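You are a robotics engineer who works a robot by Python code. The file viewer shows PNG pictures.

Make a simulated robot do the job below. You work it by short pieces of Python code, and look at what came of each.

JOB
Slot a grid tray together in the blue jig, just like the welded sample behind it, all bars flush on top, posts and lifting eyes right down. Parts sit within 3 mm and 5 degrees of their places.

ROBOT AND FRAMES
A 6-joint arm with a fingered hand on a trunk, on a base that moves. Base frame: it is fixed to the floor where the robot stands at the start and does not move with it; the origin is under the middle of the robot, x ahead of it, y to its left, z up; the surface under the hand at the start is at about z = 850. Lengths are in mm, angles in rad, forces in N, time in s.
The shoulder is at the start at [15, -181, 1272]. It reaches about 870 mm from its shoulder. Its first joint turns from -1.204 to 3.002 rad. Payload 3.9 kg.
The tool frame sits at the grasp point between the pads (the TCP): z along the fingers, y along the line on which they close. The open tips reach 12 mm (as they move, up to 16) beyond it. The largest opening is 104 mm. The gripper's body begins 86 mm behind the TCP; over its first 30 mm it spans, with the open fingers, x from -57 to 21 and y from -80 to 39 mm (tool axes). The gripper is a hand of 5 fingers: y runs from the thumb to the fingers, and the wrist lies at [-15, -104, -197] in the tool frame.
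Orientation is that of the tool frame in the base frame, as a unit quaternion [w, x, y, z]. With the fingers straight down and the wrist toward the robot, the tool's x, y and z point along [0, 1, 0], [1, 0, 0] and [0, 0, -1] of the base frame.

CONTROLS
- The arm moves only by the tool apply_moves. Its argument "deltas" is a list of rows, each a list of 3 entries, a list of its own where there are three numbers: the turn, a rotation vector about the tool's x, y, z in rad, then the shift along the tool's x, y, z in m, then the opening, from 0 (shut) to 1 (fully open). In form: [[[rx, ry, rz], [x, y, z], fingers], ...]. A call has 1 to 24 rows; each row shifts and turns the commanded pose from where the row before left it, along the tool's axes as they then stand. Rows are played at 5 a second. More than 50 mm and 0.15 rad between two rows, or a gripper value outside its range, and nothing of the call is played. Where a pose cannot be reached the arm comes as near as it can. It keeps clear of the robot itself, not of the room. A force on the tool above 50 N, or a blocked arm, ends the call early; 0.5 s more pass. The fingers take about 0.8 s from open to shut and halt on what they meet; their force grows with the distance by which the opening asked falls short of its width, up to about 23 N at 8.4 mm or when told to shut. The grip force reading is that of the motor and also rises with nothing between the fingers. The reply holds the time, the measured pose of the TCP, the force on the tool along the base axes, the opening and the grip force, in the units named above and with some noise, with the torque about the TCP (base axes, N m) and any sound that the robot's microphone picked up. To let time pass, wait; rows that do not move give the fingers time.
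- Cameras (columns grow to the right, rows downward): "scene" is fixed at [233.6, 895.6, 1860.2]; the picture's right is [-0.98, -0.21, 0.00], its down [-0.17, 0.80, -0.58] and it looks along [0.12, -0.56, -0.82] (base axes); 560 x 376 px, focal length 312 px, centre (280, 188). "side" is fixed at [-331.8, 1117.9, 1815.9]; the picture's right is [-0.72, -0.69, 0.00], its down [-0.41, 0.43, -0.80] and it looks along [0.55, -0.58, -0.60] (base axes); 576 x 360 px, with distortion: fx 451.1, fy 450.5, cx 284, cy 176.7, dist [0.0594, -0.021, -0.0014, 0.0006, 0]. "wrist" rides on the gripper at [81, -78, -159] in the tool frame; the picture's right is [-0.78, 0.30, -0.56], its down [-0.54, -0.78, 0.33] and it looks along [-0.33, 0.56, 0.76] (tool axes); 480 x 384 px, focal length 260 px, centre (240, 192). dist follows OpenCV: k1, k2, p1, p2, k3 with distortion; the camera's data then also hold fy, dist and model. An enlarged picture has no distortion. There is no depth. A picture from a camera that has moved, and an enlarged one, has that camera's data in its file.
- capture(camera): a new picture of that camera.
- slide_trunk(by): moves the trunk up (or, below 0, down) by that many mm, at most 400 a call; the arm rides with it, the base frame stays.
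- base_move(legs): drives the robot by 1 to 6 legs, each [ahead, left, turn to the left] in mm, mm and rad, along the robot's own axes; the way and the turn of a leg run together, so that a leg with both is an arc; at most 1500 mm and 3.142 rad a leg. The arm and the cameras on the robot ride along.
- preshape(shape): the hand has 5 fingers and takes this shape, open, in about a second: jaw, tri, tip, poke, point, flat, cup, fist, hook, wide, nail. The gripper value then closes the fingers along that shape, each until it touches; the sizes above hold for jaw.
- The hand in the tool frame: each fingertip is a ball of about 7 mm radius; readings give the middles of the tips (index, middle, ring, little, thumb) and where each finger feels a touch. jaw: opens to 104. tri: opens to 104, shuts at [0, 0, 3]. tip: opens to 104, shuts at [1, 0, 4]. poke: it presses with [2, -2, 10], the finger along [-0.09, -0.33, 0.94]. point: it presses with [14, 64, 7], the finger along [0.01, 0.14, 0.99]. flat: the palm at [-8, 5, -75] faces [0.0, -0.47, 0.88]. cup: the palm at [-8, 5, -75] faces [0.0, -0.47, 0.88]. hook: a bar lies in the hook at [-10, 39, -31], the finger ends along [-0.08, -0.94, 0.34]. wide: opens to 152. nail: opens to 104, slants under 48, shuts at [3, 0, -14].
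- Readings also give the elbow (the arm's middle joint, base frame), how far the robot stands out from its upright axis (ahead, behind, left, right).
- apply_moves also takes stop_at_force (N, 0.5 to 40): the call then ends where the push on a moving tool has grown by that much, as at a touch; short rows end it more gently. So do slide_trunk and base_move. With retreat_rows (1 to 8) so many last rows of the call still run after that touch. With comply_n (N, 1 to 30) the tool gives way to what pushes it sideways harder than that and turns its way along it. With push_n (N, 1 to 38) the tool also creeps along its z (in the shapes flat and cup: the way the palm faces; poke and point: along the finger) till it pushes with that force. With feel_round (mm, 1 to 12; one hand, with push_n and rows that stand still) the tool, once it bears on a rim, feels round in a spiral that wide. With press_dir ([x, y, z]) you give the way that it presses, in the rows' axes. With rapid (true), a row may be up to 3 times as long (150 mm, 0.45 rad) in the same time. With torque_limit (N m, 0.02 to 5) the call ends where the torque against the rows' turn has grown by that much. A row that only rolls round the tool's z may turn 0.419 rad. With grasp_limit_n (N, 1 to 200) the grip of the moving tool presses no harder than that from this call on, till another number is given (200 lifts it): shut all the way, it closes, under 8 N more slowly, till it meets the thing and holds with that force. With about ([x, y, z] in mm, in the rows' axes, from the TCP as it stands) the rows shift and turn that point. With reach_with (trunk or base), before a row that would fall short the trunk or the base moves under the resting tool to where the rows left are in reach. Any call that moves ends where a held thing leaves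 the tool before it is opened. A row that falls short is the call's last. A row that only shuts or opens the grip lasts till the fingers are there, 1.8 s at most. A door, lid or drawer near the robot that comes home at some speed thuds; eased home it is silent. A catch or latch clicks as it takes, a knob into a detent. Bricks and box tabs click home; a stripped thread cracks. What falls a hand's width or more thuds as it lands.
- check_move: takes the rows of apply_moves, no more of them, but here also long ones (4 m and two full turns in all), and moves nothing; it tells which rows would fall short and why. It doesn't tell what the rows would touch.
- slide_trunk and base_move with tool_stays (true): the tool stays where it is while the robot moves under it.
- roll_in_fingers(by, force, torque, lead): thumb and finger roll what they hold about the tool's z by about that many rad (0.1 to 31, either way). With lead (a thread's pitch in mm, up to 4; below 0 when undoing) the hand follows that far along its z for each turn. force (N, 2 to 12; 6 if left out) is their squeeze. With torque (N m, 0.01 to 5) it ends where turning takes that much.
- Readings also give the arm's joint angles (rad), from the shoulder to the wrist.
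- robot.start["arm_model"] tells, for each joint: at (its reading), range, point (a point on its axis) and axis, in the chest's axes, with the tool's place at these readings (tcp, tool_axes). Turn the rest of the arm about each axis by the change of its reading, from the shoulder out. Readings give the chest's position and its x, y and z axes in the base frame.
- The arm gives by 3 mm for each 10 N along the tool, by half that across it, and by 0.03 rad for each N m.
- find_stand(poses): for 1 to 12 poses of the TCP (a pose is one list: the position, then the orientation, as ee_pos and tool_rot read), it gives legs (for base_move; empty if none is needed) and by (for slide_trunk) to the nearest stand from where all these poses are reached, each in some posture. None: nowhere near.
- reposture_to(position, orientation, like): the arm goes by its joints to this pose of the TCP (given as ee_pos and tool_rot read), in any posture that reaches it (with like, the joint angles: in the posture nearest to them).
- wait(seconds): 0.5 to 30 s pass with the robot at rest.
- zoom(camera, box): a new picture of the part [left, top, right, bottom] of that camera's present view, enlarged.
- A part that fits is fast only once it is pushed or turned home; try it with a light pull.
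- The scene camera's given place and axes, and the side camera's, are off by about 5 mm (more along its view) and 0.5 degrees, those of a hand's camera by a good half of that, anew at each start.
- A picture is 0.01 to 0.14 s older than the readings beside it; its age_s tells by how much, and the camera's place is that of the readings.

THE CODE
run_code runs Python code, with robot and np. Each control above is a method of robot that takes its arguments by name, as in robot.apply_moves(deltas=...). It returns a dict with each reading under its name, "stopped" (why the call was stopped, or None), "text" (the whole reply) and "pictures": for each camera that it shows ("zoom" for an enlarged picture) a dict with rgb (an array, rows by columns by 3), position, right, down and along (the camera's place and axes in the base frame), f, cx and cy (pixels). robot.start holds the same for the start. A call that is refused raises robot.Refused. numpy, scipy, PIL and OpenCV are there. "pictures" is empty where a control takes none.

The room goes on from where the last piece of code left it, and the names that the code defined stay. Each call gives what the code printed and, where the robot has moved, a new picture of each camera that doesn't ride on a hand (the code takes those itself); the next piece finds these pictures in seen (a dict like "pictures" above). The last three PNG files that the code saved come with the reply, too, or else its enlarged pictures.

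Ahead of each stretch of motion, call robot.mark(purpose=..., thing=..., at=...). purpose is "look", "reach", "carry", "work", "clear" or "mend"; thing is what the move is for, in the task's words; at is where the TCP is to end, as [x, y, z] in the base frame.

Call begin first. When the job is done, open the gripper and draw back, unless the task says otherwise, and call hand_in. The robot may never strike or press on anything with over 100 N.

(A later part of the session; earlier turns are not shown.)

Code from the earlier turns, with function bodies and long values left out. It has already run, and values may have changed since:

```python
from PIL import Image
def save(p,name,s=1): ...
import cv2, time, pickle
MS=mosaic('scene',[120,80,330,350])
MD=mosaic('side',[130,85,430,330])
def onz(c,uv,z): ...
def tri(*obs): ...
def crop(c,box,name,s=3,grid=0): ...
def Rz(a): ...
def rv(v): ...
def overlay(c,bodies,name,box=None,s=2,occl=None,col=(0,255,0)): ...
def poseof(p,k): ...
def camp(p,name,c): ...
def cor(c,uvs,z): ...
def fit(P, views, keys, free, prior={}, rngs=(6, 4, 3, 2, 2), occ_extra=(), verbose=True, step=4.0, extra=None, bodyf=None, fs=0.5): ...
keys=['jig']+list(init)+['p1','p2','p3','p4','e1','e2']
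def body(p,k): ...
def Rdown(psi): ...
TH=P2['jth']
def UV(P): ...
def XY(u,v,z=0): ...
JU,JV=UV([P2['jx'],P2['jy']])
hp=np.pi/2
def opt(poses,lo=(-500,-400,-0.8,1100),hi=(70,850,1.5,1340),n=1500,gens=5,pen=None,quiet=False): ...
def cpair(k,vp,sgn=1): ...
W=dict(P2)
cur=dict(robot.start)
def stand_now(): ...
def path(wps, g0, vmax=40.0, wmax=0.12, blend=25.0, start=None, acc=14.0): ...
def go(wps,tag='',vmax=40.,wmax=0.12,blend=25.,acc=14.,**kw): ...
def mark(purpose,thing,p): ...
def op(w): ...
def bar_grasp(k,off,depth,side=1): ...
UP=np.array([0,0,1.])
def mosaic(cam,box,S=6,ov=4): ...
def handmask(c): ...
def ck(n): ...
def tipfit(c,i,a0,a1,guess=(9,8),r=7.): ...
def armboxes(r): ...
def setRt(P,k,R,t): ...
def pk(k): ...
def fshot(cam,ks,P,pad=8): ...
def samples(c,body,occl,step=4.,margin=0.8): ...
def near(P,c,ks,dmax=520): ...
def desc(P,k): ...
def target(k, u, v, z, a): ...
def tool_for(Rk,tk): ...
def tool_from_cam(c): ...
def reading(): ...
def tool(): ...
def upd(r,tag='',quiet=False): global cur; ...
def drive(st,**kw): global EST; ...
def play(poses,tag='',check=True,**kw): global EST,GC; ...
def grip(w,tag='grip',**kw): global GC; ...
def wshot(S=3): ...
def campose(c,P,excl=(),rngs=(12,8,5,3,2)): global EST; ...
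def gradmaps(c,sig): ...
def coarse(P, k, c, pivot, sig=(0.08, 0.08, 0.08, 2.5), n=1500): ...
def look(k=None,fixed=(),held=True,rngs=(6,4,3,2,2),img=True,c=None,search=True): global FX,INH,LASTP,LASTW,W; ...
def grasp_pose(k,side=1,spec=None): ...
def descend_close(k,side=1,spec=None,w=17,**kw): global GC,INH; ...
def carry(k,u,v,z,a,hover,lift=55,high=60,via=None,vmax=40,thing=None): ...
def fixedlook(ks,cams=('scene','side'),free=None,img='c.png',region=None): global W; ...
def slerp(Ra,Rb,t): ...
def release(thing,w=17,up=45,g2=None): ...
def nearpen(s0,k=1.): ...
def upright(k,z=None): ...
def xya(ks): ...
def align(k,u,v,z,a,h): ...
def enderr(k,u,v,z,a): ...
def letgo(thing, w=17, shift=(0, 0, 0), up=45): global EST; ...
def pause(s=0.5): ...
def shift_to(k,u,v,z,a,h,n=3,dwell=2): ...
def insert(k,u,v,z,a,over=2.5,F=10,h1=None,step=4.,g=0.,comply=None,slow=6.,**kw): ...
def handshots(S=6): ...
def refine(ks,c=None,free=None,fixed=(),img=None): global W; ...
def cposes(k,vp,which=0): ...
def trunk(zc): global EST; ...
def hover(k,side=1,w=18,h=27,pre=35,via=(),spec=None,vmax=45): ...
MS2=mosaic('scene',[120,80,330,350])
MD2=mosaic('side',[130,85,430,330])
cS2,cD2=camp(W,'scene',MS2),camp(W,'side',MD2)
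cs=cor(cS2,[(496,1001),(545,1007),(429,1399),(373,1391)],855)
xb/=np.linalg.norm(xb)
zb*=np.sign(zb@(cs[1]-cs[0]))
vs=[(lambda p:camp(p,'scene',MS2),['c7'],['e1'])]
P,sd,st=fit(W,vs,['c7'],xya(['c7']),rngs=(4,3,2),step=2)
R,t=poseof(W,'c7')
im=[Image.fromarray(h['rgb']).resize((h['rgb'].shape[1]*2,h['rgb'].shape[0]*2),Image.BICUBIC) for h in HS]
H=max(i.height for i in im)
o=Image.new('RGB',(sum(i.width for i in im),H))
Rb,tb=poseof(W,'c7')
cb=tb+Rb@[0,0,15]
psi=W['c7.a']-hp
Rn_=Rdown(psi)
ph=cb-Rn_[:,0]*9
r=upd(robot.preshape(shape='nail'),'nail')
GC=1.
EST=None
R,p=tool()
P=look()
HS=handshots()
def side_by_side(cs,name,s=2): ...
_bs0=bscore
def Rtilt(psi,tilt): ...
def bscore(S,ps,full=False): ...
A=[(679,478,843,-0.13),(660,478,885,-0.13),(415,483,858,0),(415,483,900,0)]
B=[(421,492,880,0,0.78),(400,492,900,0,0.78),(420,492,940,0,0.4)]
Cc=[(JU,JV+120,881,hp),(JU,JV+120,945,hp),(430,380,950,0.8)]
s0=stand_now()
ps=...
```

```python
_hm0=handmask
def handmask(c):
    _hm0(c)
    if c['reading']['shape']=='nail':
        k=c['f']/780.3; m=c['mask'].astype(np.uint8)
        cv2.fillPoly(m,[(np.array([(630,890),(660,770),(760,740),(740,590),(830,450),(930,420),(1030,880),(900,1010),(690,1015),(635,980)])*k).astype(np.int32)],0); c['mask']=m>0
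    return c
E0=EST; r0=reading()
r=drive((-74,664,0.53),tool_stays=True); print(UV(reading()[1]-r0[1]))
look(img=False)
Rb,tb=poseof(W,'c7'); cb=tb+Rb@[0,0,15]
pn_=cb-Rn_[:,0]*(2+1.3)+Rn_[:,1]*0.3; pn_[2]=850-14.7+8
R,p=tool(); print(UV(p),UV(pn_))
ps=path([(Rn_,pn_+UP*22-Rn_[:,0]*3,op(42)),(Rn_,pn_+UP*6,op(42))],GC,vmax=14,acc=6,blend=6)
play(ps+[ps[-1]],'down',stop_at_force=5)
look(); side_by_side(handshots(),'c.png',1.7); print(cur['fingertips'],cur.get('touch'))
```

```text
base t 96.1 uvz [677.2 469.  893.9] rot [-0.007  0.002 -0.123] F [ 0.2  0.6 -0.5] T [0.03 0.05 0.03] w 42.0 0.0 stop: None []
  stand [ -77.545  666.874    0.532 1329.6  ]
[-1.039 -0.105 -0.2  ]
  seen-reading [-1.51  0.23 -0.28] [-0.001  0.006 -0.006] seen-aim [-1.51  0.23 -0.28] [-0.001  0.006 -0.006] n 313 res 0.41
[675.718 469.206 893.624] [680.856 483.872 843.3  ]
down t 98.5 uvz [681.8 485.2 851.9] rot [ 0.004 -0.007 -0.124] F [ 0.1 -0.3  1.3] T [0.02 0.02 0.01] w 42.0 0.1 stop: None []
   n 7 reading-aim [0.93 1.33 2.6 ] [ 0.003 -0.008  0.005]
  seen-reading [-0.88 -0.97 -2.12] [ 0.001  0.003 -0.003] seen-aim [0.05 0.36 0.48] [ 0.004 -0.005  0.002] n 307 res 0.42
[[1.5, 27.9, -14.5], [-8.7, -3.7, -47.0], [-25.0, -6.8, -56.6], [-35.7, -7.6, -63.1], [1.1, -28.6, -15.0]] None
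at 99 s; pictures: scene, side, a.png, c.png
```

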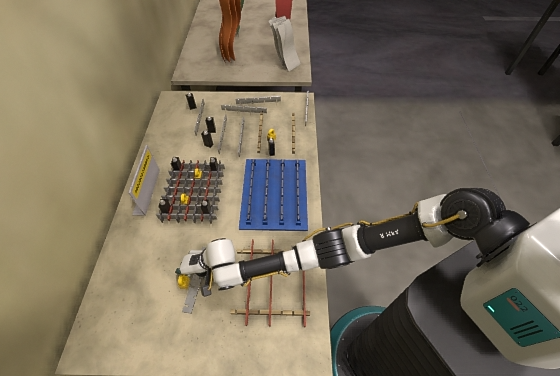

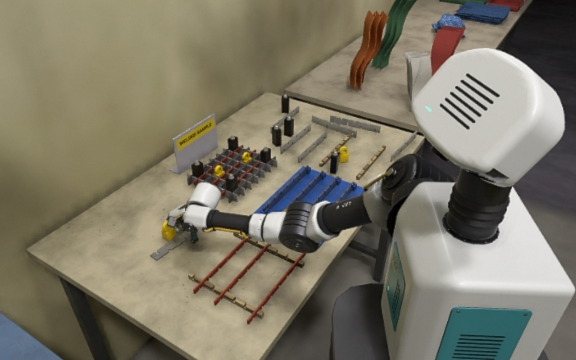

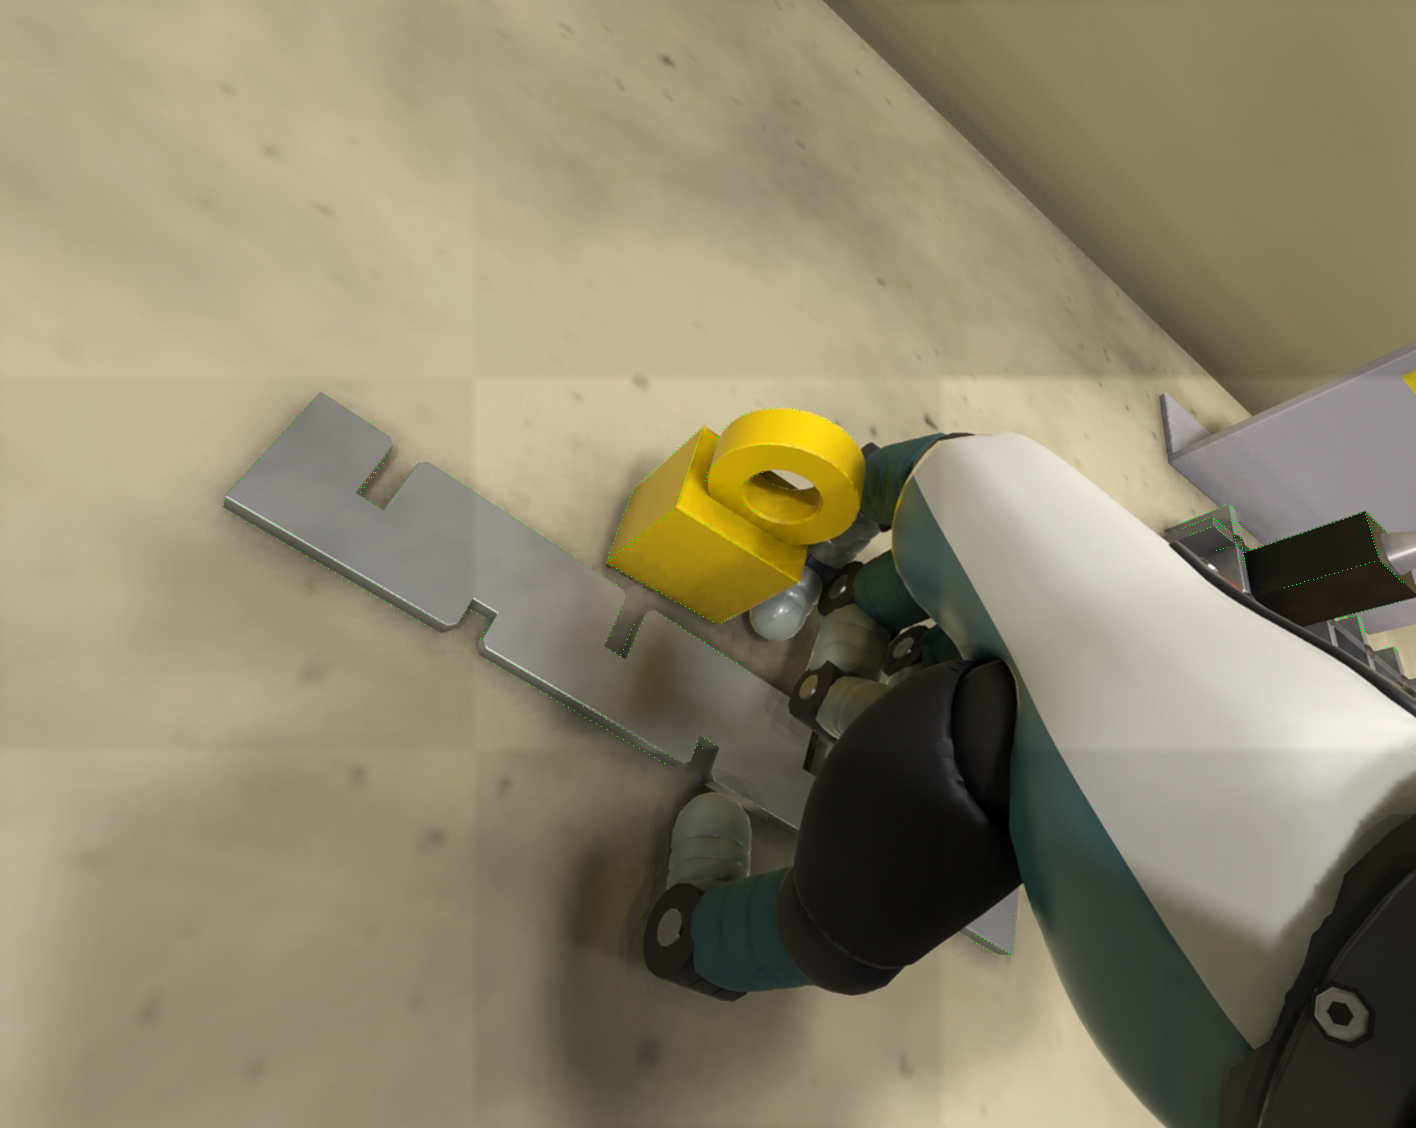

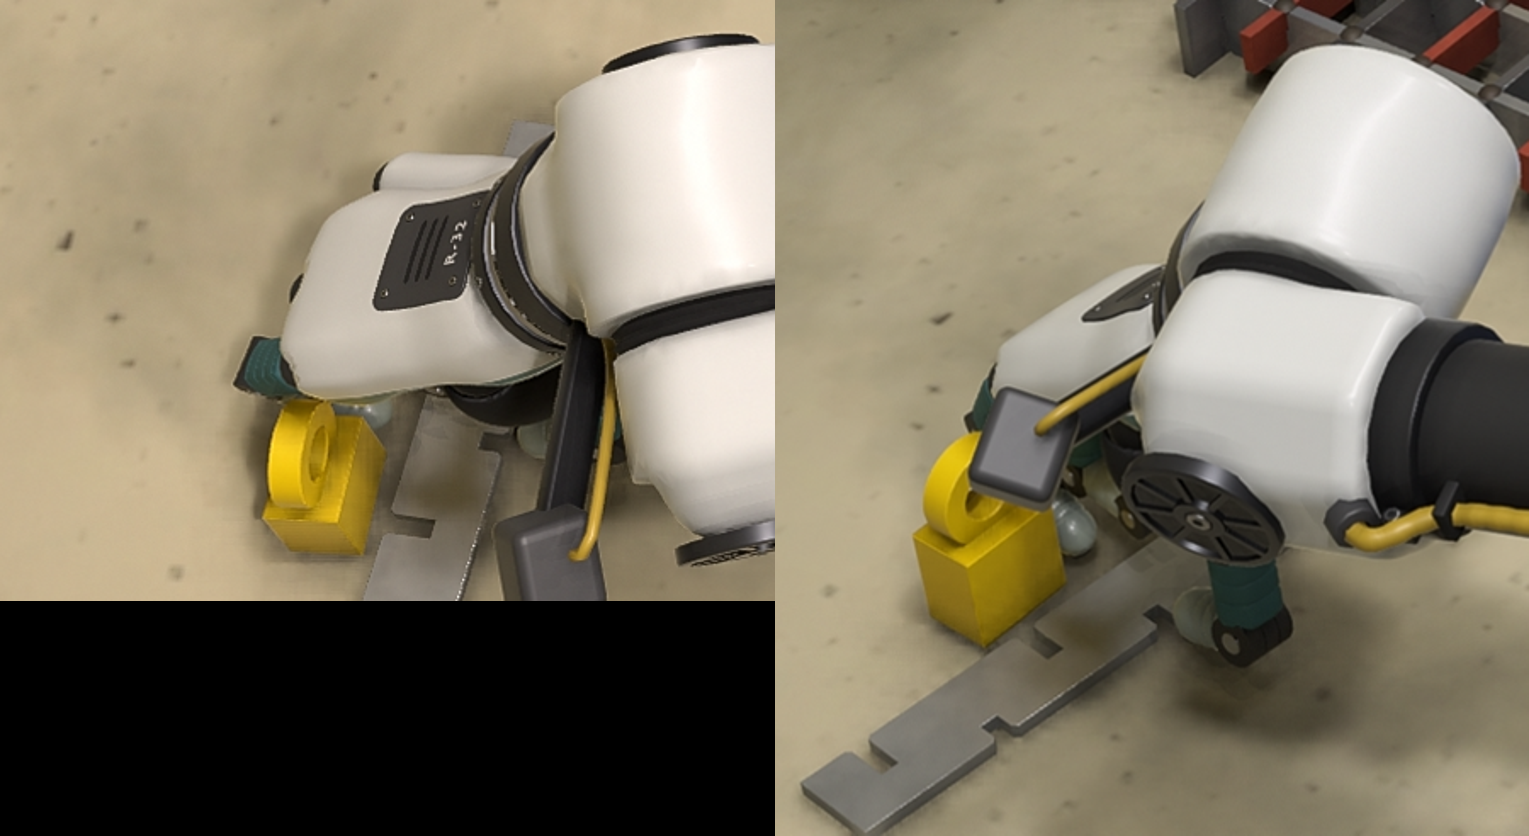

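```python
z3=[0,0,0]
r=upd(robot.apply_moves(deltas=[[z3,[0,0,0.002],op(42)]]*2+[[z3,z3,op(42)]]*5,push_n=3),'press'); print(r['text'].split('\n')[-1],r['fingertips'],r.get('touch'),r.get('mean force'))
r=upd(robot.apply_moves(deltas=[[z3,z3,0.]]*6,push_n=3,grasp_limit_n=7),'pinch'); GC=0.; print(r['fingertips'],r.get('touch'))
EST=None
if 20<r['gripper_width']<36:
    R,p=tool(); Rk,tk=poseof(W,'c7'); INH=(R.T@Rk,R.T@(tk-p))
    play([(R,p+UP*6,0.),(R,p+UP*13+XY(-1,0),0.),(R,p+UP*18+XY(-3,0),0.),(R,p+UP*18+XY(-3,0),0.)],'lift'); print(cur['fingertips'],cur.get('touch'))
    EST=None
WN=wshot(); save(WN,'a.png'); side_by_side([fshot('scene',['c7'],W),fshot('side',['c7'],W)],'c.png',1.7)
```

```text
press t 100.1 uvz [681.9 484.5 843.2] rot [ 0.006 -0.011 -0.124] F [0.2 0.5 2.4] T [0.02 0.02 0.03] w 42.2 0.0 stop: None []
chest axes: [[0.7522, 0.6589, -0.0032], [-0.6589, 0.7522, 0.0032], [0.0045, -0.0003, 1.0]] [[1.5, 27.9, -14.5], [-8.7, -3.7, -47.0], [-25.0, -6.8, -56.6], [-35.7, -7.6, -63.1], [1.1, -28.6, -15.0]] [[4.9, 24.1, -6.4], None, None, None, [-1.9, -23.6, -6.4]] [0.23, 0.03, 2.25]
pinch t 101.9 uvz [681.4 484.1 843. ] rot [ 0.006 -0.011 -0.126] F [ 0.8 -1.5  4.4] T [ 0.07  0.01 -0.07] w 25.5 7.1 stop: None []
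[[2.7, 19.3, -14.3], [-9.9, -2.6, -52.2], [-25.0, -7.1, -60.3], [-36.2, -8.2, -65.2], [1.5, -20.7, -14.8]] [[0.8, 15.1, -9.1], None, None, None, [-2.6, -15.0, -7.8]]
lift t 103.2 uvz [677.6 484.5 859.3] rot [ 0.005 -0.009 -0.127] F [-0.3  0.2 -2.8] T [ 0.    0.02 -0.02] w 24.6 6.9 stop: None []
   n 4 reading-aim [-0.79  0.43 -1.7 ] [-0.001  0.002 -0.001]
[[3.2, 19.0, -13.1], [-8.9, -2.0, -59.2], [-25.1, -5.4, -66.3], [-37.6, -6.1, -70.1], [1.5, -20.7, -14.8]] [[-1.7, 15.6, -8.0], None, None, None, [-2.0, -15.3, -6.6]]
at 103 s; pictures: scene, side, a.png, c.png
```

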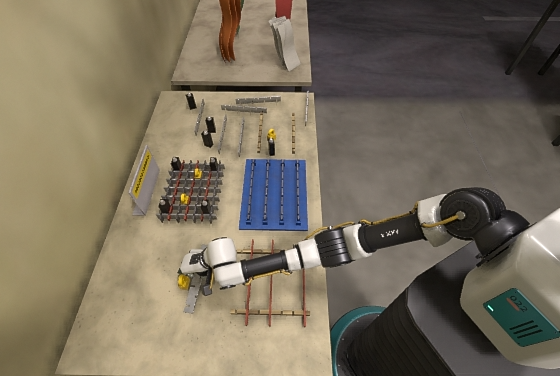

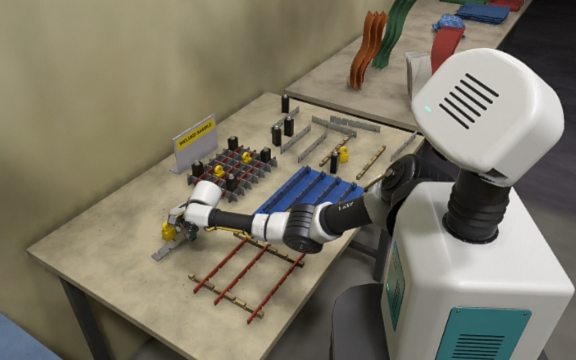

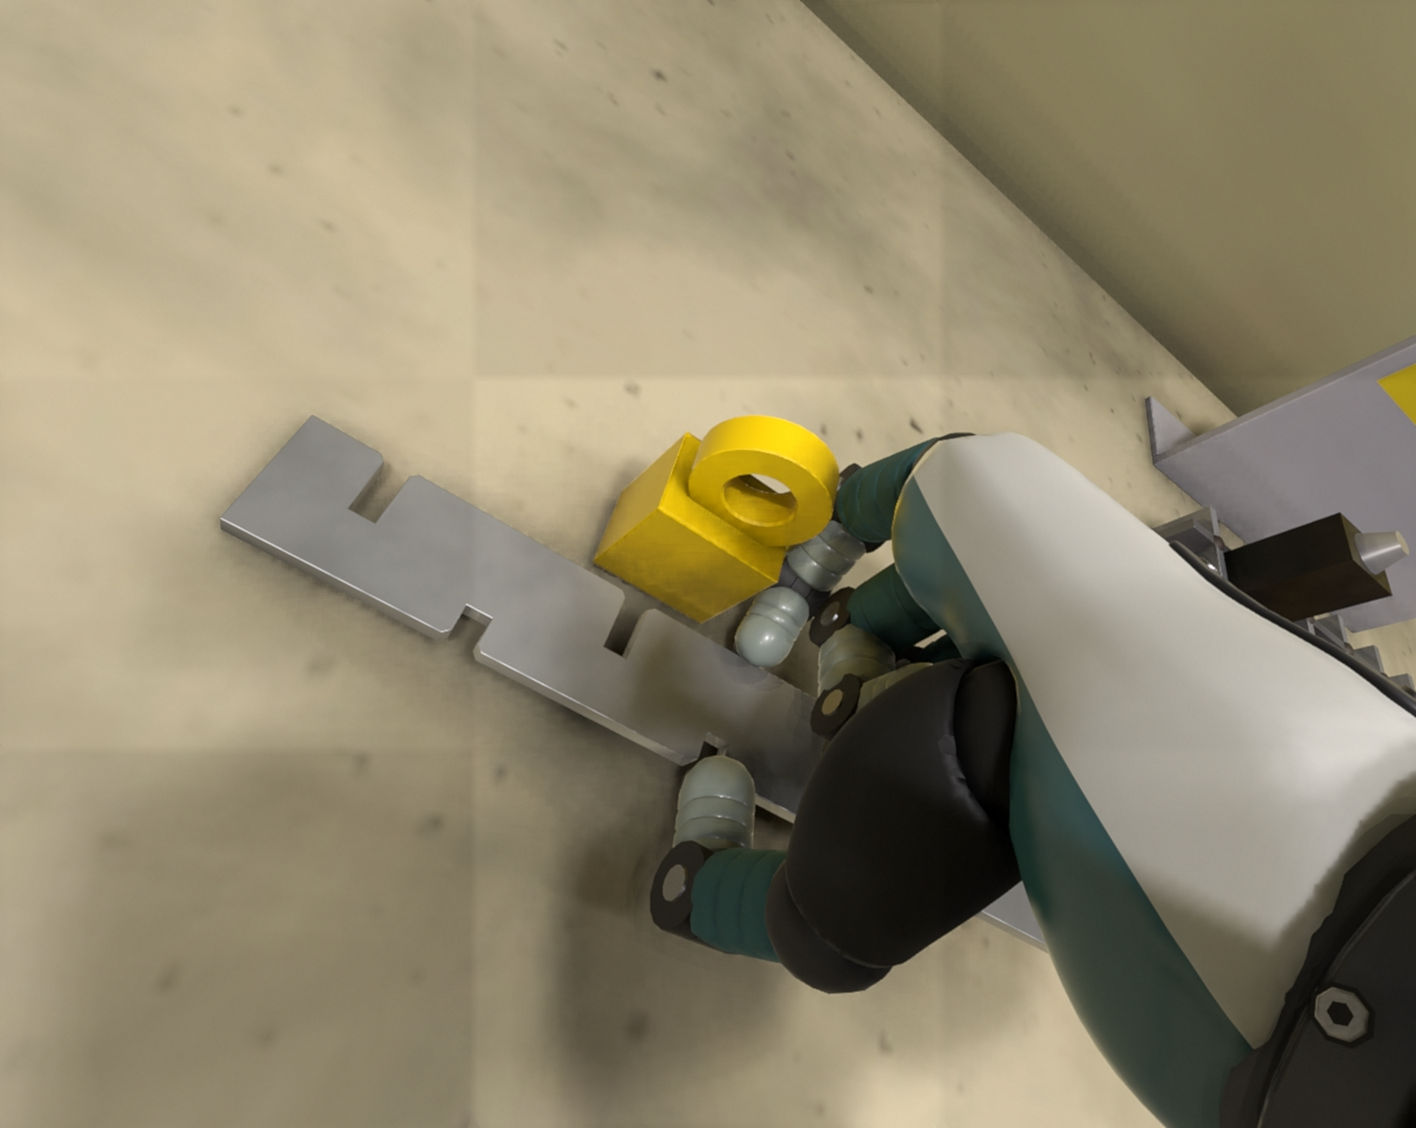

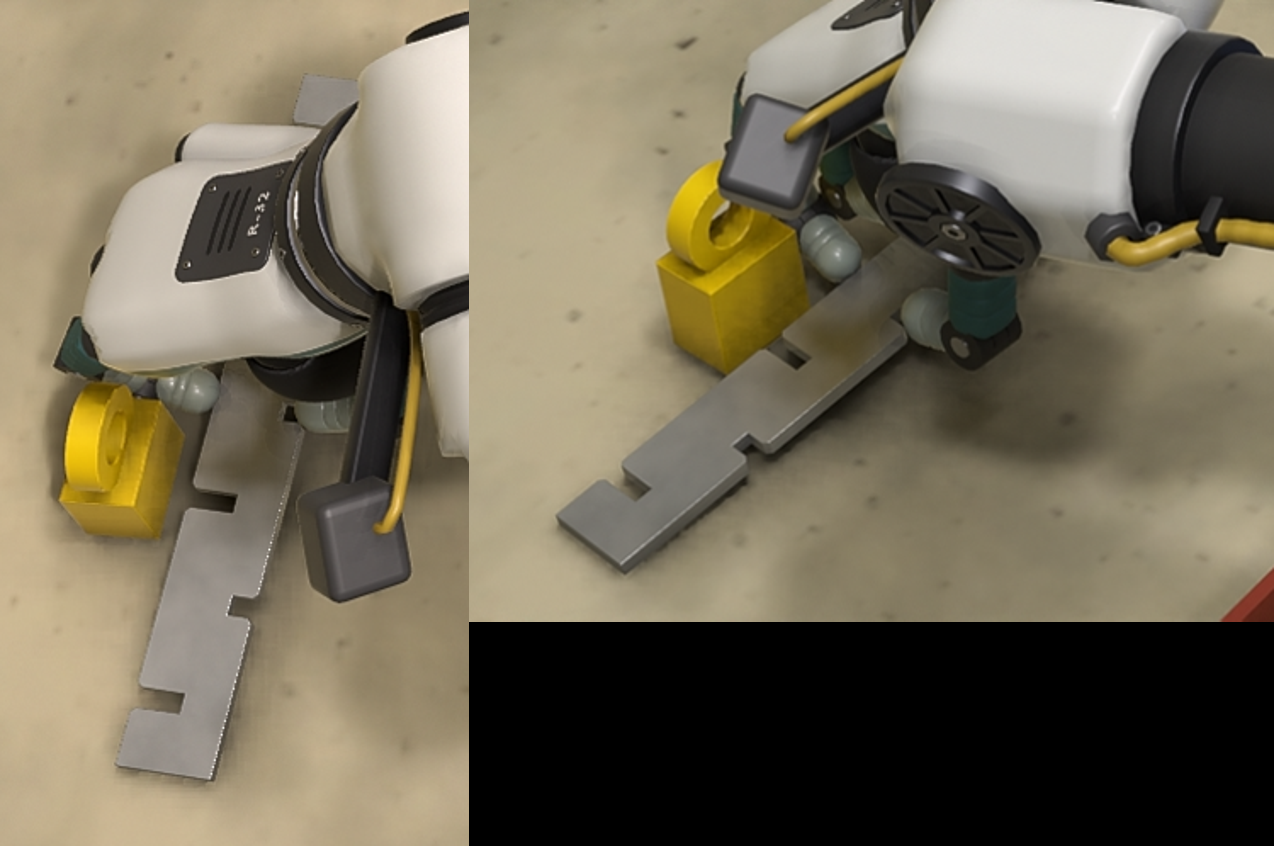

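```python
def lookfree(k,guess=None,fixed=('scene','side'),sig=(0.1,0.1,0.05,2.5),pivot=None,c=None):
    global W,INH,LASTW
    P=dict(W)
    if guess is not None: setRt(P,k,*guess)
    c=c or wshot(); LASTW=c
    P,ks=campose(c,P,[k]); R,t=poseof(P,k)
    P=coarse(P,k,camp(P,'w',c),t+R@[0,0,15] if pivot is None else pivot,sig)
    vs=[(lambda p:camp(p,'w',c),[k],ks)]; fx={}
    pr={q:(P[q],3. if i<3 else 0.08) for i,q in enumerate(pk(k))}
    P,sd,st=fit(P,vs,[k],pk(k),pr,rngs=(6,4,3,2,2),step=2.5)
    for cam in fixed:
        fx[cam]=fshot(cam,[k],P); vs.append((lambda p,cam=cam:camp(p,cam,fx[cam]),[k],[q for q in keys if q!=k]))
    if fixed: P,sd,st=fit(P,vs,[k],pk(k),pr,rngs=(4,3,2),step=2.5)
    for q in pk(k): W[q]=P[q]
    Rk,tk=poseof(W,k); R,p=tool(); INH=(R.T@Rk,R.T@(tk-p))
    print(list(st.values())); print('  centre',UV(tk+Rk@[0,0,15]).round(1),'length axis',UV(Rk[:,0]).round(3),'bottom->top',UV(Rk[:,2]).round(3),'in hand centre',(R.T@(tk+Rk@[0,0,15]-p)).round(1))
    overlay(camp(P,'w',c),[body(P,q) for q in ks+[k]],'a.png',None,1)
    ims=[]
    for cam in fx:
        h,w=fx[cam]['rgb'].shape[:2]; ims.append(overlay(camp(P,cam,fx[cam]),[body(P,k)],None,(0,0,w,h),min(700/h,900/w,4),occl=[body(P,q) for q in keys]))
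    if ims:
        H=max(i.shape[0] for i in ims); Image.fromarray(np.concatenate([np.pad(i,((0,H-i.shape[0]),(0,4),(0,0))) for i in ims],1)).save('b.png')
R,p=tool(); Rk,tk=R@INH[0],p+R@INH[1]; Q=rv(XY(-0.12,0,0)); ctr=tk+Rk@[0,0,15]
lookfree('c7',(Q@Rk,ctr+Q@(tk-ctr)),c=WN)
```

```text
seen-reading [-0.17 -0.06 -1.08] [ 0.005 -0.001  0.   ] seen-aim [-0.17 -0.06 -1.08] [ 0.005 -0.001  0.   ] n 171 res 0.32
[(167, 188, 0.26), (82, 82, 0.85), (127, 130, 0.31)]
  centre [677.8 487.8 864.2] length axis [ 0.123  0.986 -0.114] bottom->top [-0.992  0.122 -0.018] in hand centre [ 3.4  0.1 -6. ]
at 103 s; pictures: a.png, b.png
```

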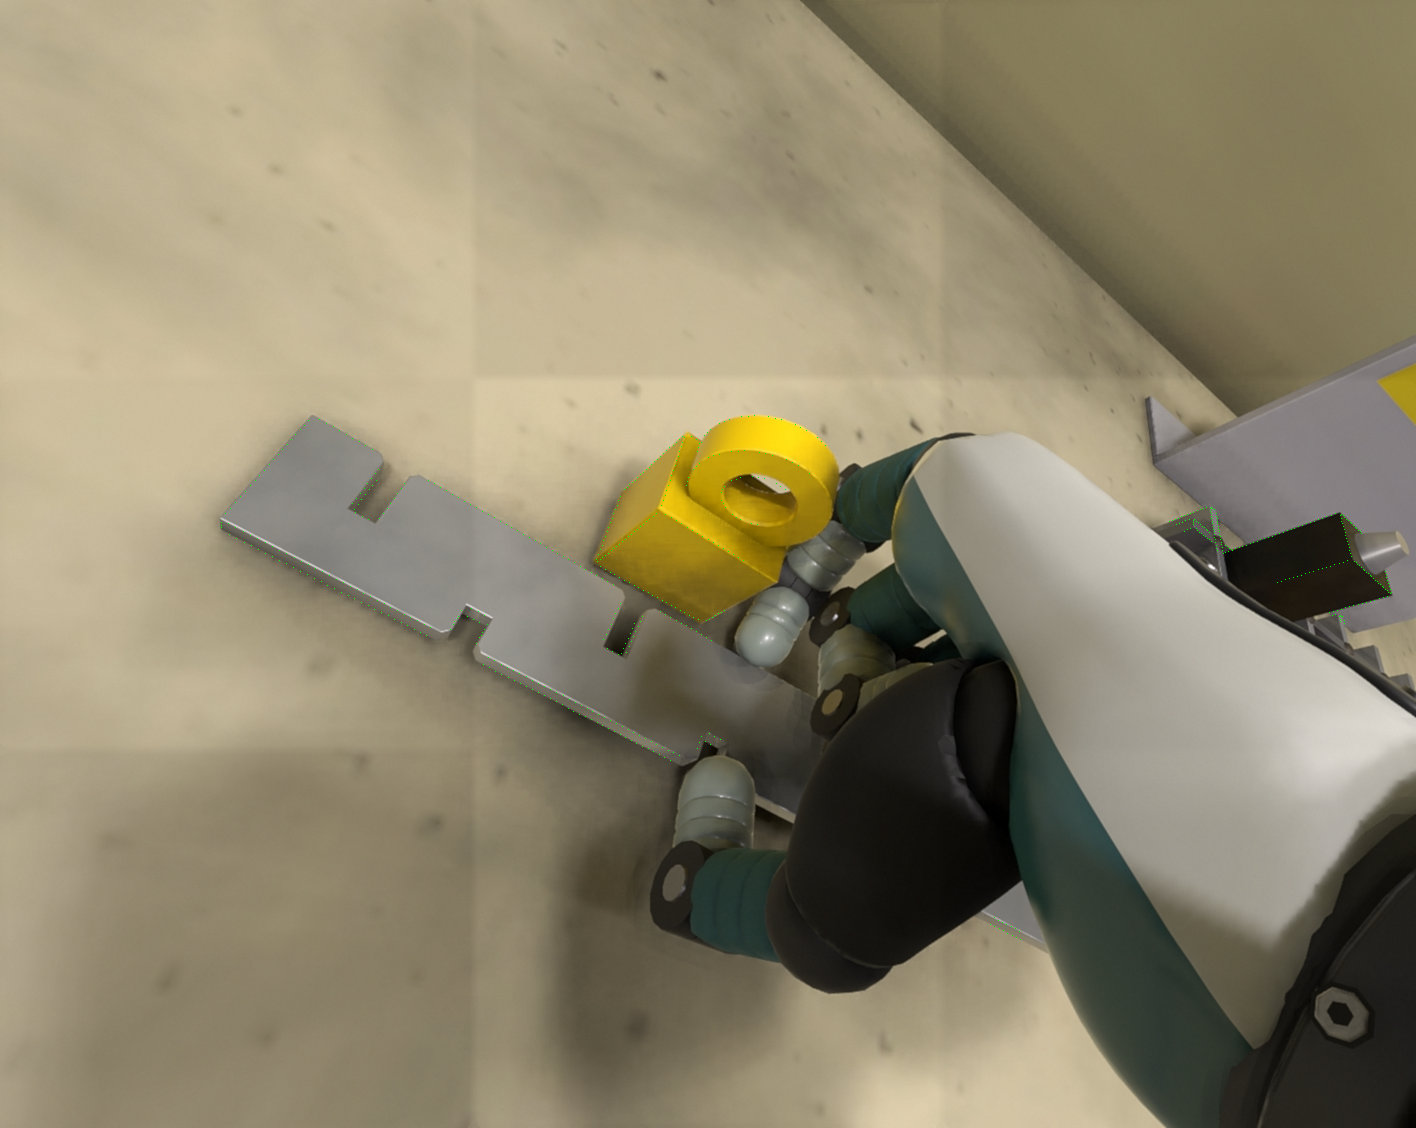

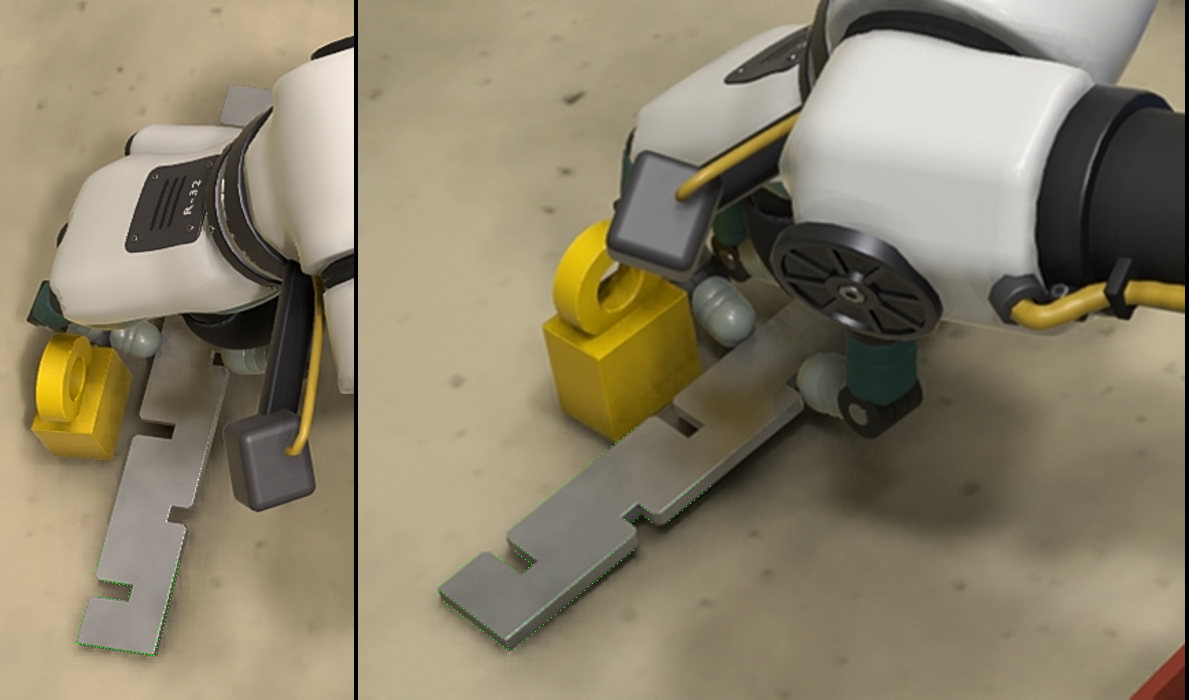

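```python
R,p=tool(); R1=Rdown(TH); p1=XY(612,488.5,844.5)
mark('mend','fallen cross bar',p1)
ps=path([(R,p+XY(-10,0,-8),0.),(R1,p1+UP*3+XY(8,0),0.),(R1,p1,0.)],0.,vmax=16,wmax=0.04,acc=5,blend=6)
play(ps+[ps[-1]],'slide',stop_at_force=6); print(cur['fingertips'],cur.get('touch'))
R,p=tool()
play([(R,p,op(40)),(R,p+UP*10,op(42)),(R,p+UP*28,op(44)),(R,p+UP*38,op(46))],'open',check=False)
r=upd(robot.preshape(shape='tri'),'tri'); GC=1.
g=(Rz(TH+hp)@rv([-hp,0,0]),XY(627,492,852.5))
lookfree('c7',g,sig=(0.005,0.005,0.08,6))
```

```text
slide t 106.6 uvz [612.2 487.4 846.3] rot [-0.004  0.005 -0.001] F [ 0.5 -0.3 -2.8] T [-0.02 -0.03 -0.03] w 24.6 6.8 stop: None []
   n 9 reading-aim [ 0.25 -1.08  1.8 ] [-0.004  0.005 -0.001]
[[3.2, 19.0, -13.1], [-8.9, -2.0, -59.2], [-26.2, -4.7, -66.4], [-37.6, -6.1, -70.1], [1.5, -20.7, -14.8]] [[-0.9, 15.3, -7.8], None, None, None, [-1.4, -14.9, -7.1]]
open t 108.5 uvz [612.9 487.7 885.1] rot [-0.005  0.003 -0.001] F [-0.   0.5 -0.2] T [-0.01  0.04  0.04] w 45.1 0.1 stop: None []
   n 4 reading-aim [ 0.91 -0.8   2.6 ] [-0.005  0.003 -0.001]
tri t 109.4 uvz [613.  487.9 884.9] rot [-0.004  0.005 -0.001] F [-0.   0.5  0.3] T [-0.04  0.02  0.03] w 97.1 0.1 stop: None []
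  seen-reading [-0.57 -0.6  -1.81] [ 0.002  0.001 -0.002] seen-aim [ 0.48 -1.22  0.59] [-0.002  0.005 -0.002] n 205 res 0.32
[(225, 257, 0.18), (103, 103, 0.68), (168, 171, 0.33)]
  centre [612.5 491.1 852. ] length axis [ 0.007  1.    -0.013] bottom->top [-1.     0.006 -0.018] in hand centre [ 3.9  0.1 31.1]
at 118 s; pictures: scene, side, a.png, b.png
```

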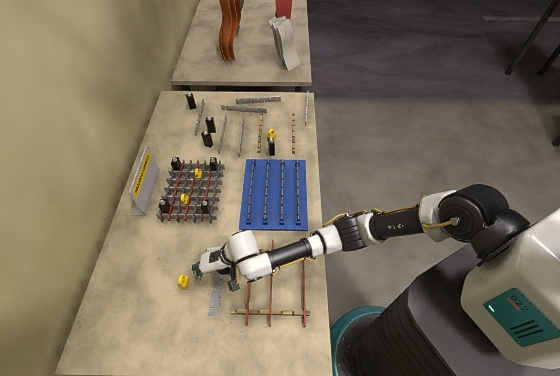

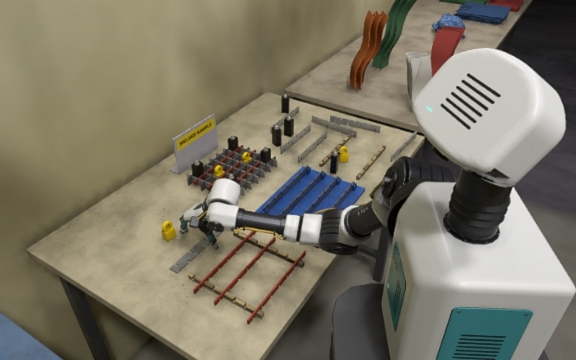

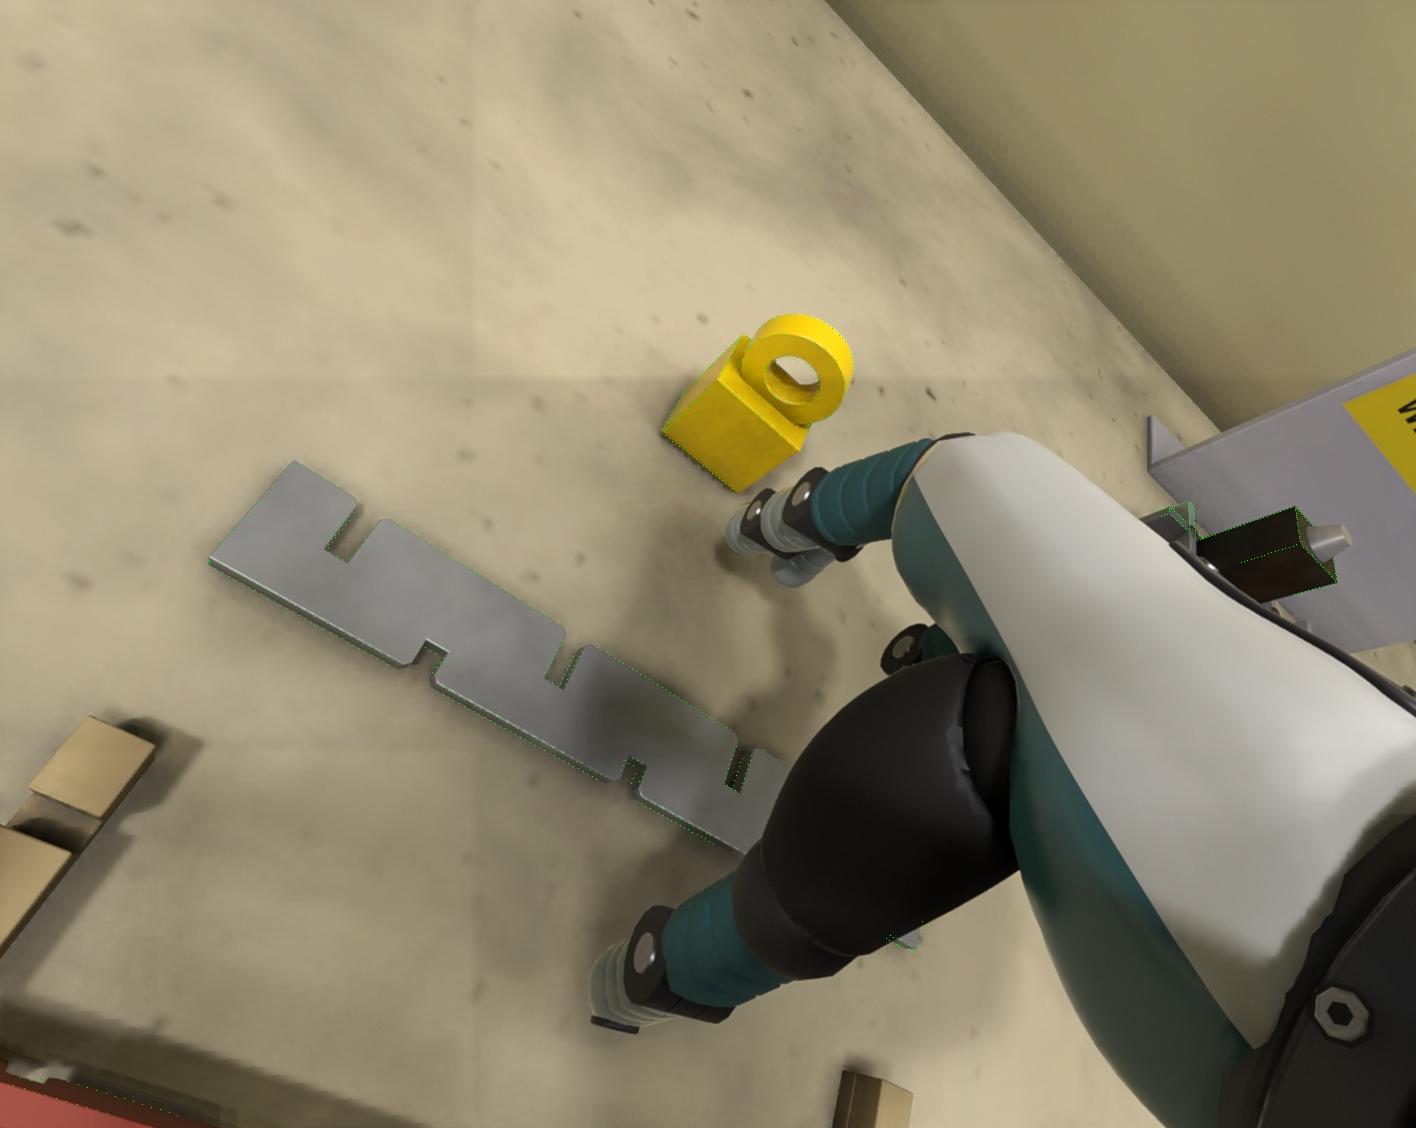

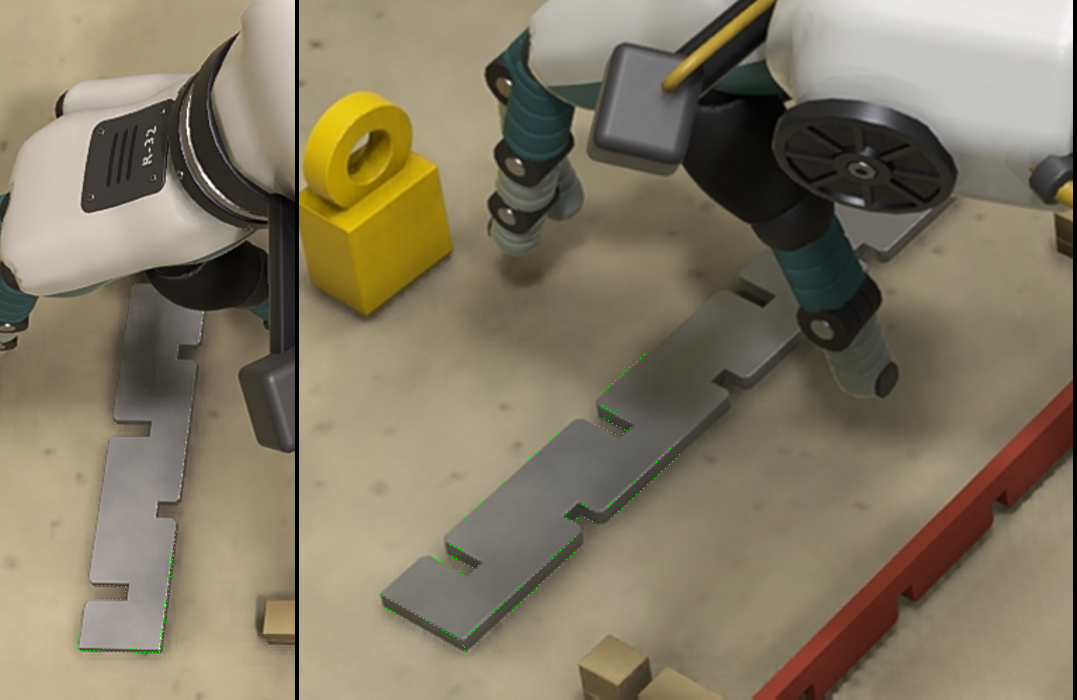

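```python
Rb,tb=poseof(W,'c7'); cb=tb+Rb@[0,0,15]; R1=Rtilt(-0.006,0.02)
p1=cb-R1[:,0]*0.2+R1[:,1]*0.4; p1[2]=863.
mark('mend','fallen cross bar',p1)
ps=path([(R1,p1+UP*10,op(48)),(R1,p1,op(42))],GC,vmax=8,acc=4,blend=4); play(ps+[(R1,p1,op(42))]*2,'down',stop_at_force=5); print(cur['fingertips'])
r=upd(robot.apply_moves(deltas=[[z3,z3,op(42)]]*6,push_n=3),'press'); print(r['fingertips'],r.get('touch'),r.get('mean force'))
r=upd(robot.apply_moves(deltas=[[z3,z3,0.]]*6,push_n=3,grasp_limit_n=12),'pinch'); GC=0.; print(r['fingertips'],r.get('touch'))
EST=None
if 20<r['gripper_width']<36:
    R,p=tool(); Rk,tk=poseof(W,'c7')
    play([(R,p+UP*4,0.),(R,p+UP*9,0.),(R,p+UP*12,0.)]+[(R,p+UP*12,0.)]*3,'lift'); print(cur['fingertips'],cur.get('touch'),cur.get('mean force'))
    EST=None
    lookfree('c7',(Rk,tk+UP*8),sig=(0.05,0.05,0.04,4))
```

```text
down t 120.3 uvz [613.2 492.  863.3] rot [-0.005 -0.019 -0.001] F [-0.  -0.2 -0.2] T [-0.01  0.02  0.  ] w 42.3 0.0 stop: None []
   n 7 reading-aim [0.38 1.15 0.3 ] [-0.005  0.001  0.005]
[[9.1, 27.7, 4.3], [-8.6, 27.9, 4.2], [-24.6, -6.8, -55.8], [-36.4, -7.7, -61.3], [0.0, -29.6, 2.6]]
press t 121.7 uvz [614.8 491.4 864.4] rot [-0.003 -0.018 -0.001] F [-0.5  1.1  2.6] T [0.03 0.15 0.01] w 42.3 0.0 stop: None []
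[[9.1, 27.7, 4.3], [-9.2, 28.4, 3.9], [-24.6, -6.8, -55.8], [-36.4, -7.7, -61.3], [0.0, -29.6, 2.6]] [None, None, None, None, [4.0, -32.2, 12.2]] [-0.36, 0.0, 2.29]
pinch t 124.2 uvz [614.  493.1 864.1] rot [-0.001 -0.027 -0.001] F [-0.1 -0.6  4.2] T [ 0.02 -0.06 -0.06] w 15.9 12.1 stop: None []
[[8.6, 11.8, 3.2], [-9.3, 14.0, 3.9], [-24.4, -4.5, -64.4], [-36.5, -5.7, -69.0], [0.3, -16.9, 3.3]] [[9.2, 11.1, 11.5], [-5.2, 11.6, 10.3], None, None, [-5.1, -18.3, 10.6]]
at 124 s; pictures: scene, side
```

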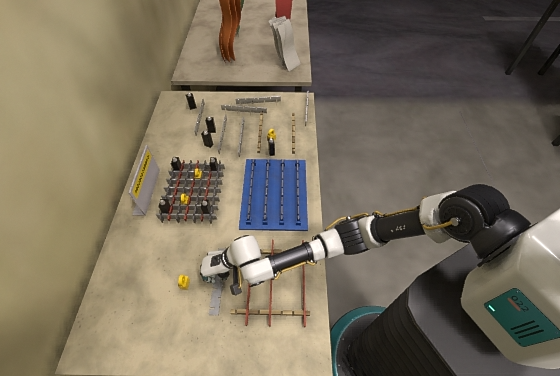

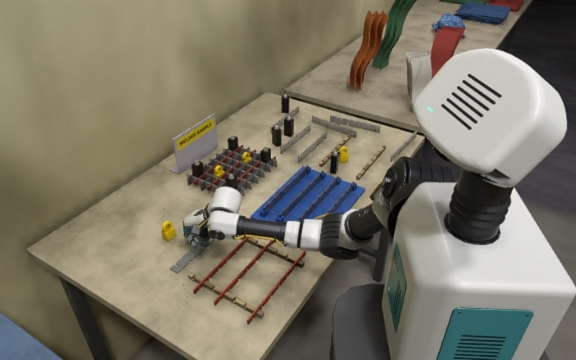

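```python
Rk,tk=poseof(W,'c7'); lookfree('c7',(Rk,tk),sig=(0.01,0.05,0.06,4),fixed=())
print(UV(tool()[1]))
crop(LASTW,(560,520,920,900),'a.png',3); side_by_side(handshots(),'c.png',2); print(cur['text'])
```

```text
seen-reading [-0.31 -1.81  0.17] [ 0.003  0.001 -0.   ] seen-aim [-0.31 -1.81  0.17] [ 0.003  0.001 -0.   ] n 221 res 0.39
[(198, 201, 0.23)]
  centre [610.8 491.1 852.6] length axis [ 0.002  1.    -0.   ] bottom->top [-1.     0.002 -0.022] in hand centre [-0.2 -3.1 11.6]
[613.649 491.293 864.274]
t: 124.2
ee_pos: [509.4, 600.5, 864.1]
tool_rot: [0.009, 0.637, 0.771, 0.01]
force: [0.0, -0.6, 4.2]
mean force: [0.19, 0.36, 3.65]
ft_torque: [0.03, -0.06, -0.06]
gripper_width: 15.9
grasp_force: 12.1
shape: tri
fingertips: [[8.6, 11.8, 3.2], [-9.3, 14.0, 3.9], [-24.4, -4.5, -64.4], [-36.5, -5.7, -69.0], [0.3, -16.9, 3.3]]
touch: [[9.2, 11.1, 11.5], [-5.2, 11.6, 10.3], -, -, [-5.1, -18.3, 10.6]]
joint angles: [0.265, 0.506, 0.0, 1.316, 0.187, -0.998, 0.489]
elbow: [110.7, 454.5, 1056.1]
joints allow a turn about the tool's z of: [1.571, -1.222]
trunk travel left (down, up): [-432.0, 25.0]
robot x, y, heading: [-202.5, 640.1, 0.723]
stands out: [555.0, 321.0, 284.0, 561.0]
chest position: [-219.4, 615.9, 1328.9]
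chest axes: [[0.7522, 0.6589, -0.0026], [-0.6589, 0.7522, 0.0029], [0.0039, -0.0005, 1.0]]
at 124 s; pictures: a.png, c.png
```

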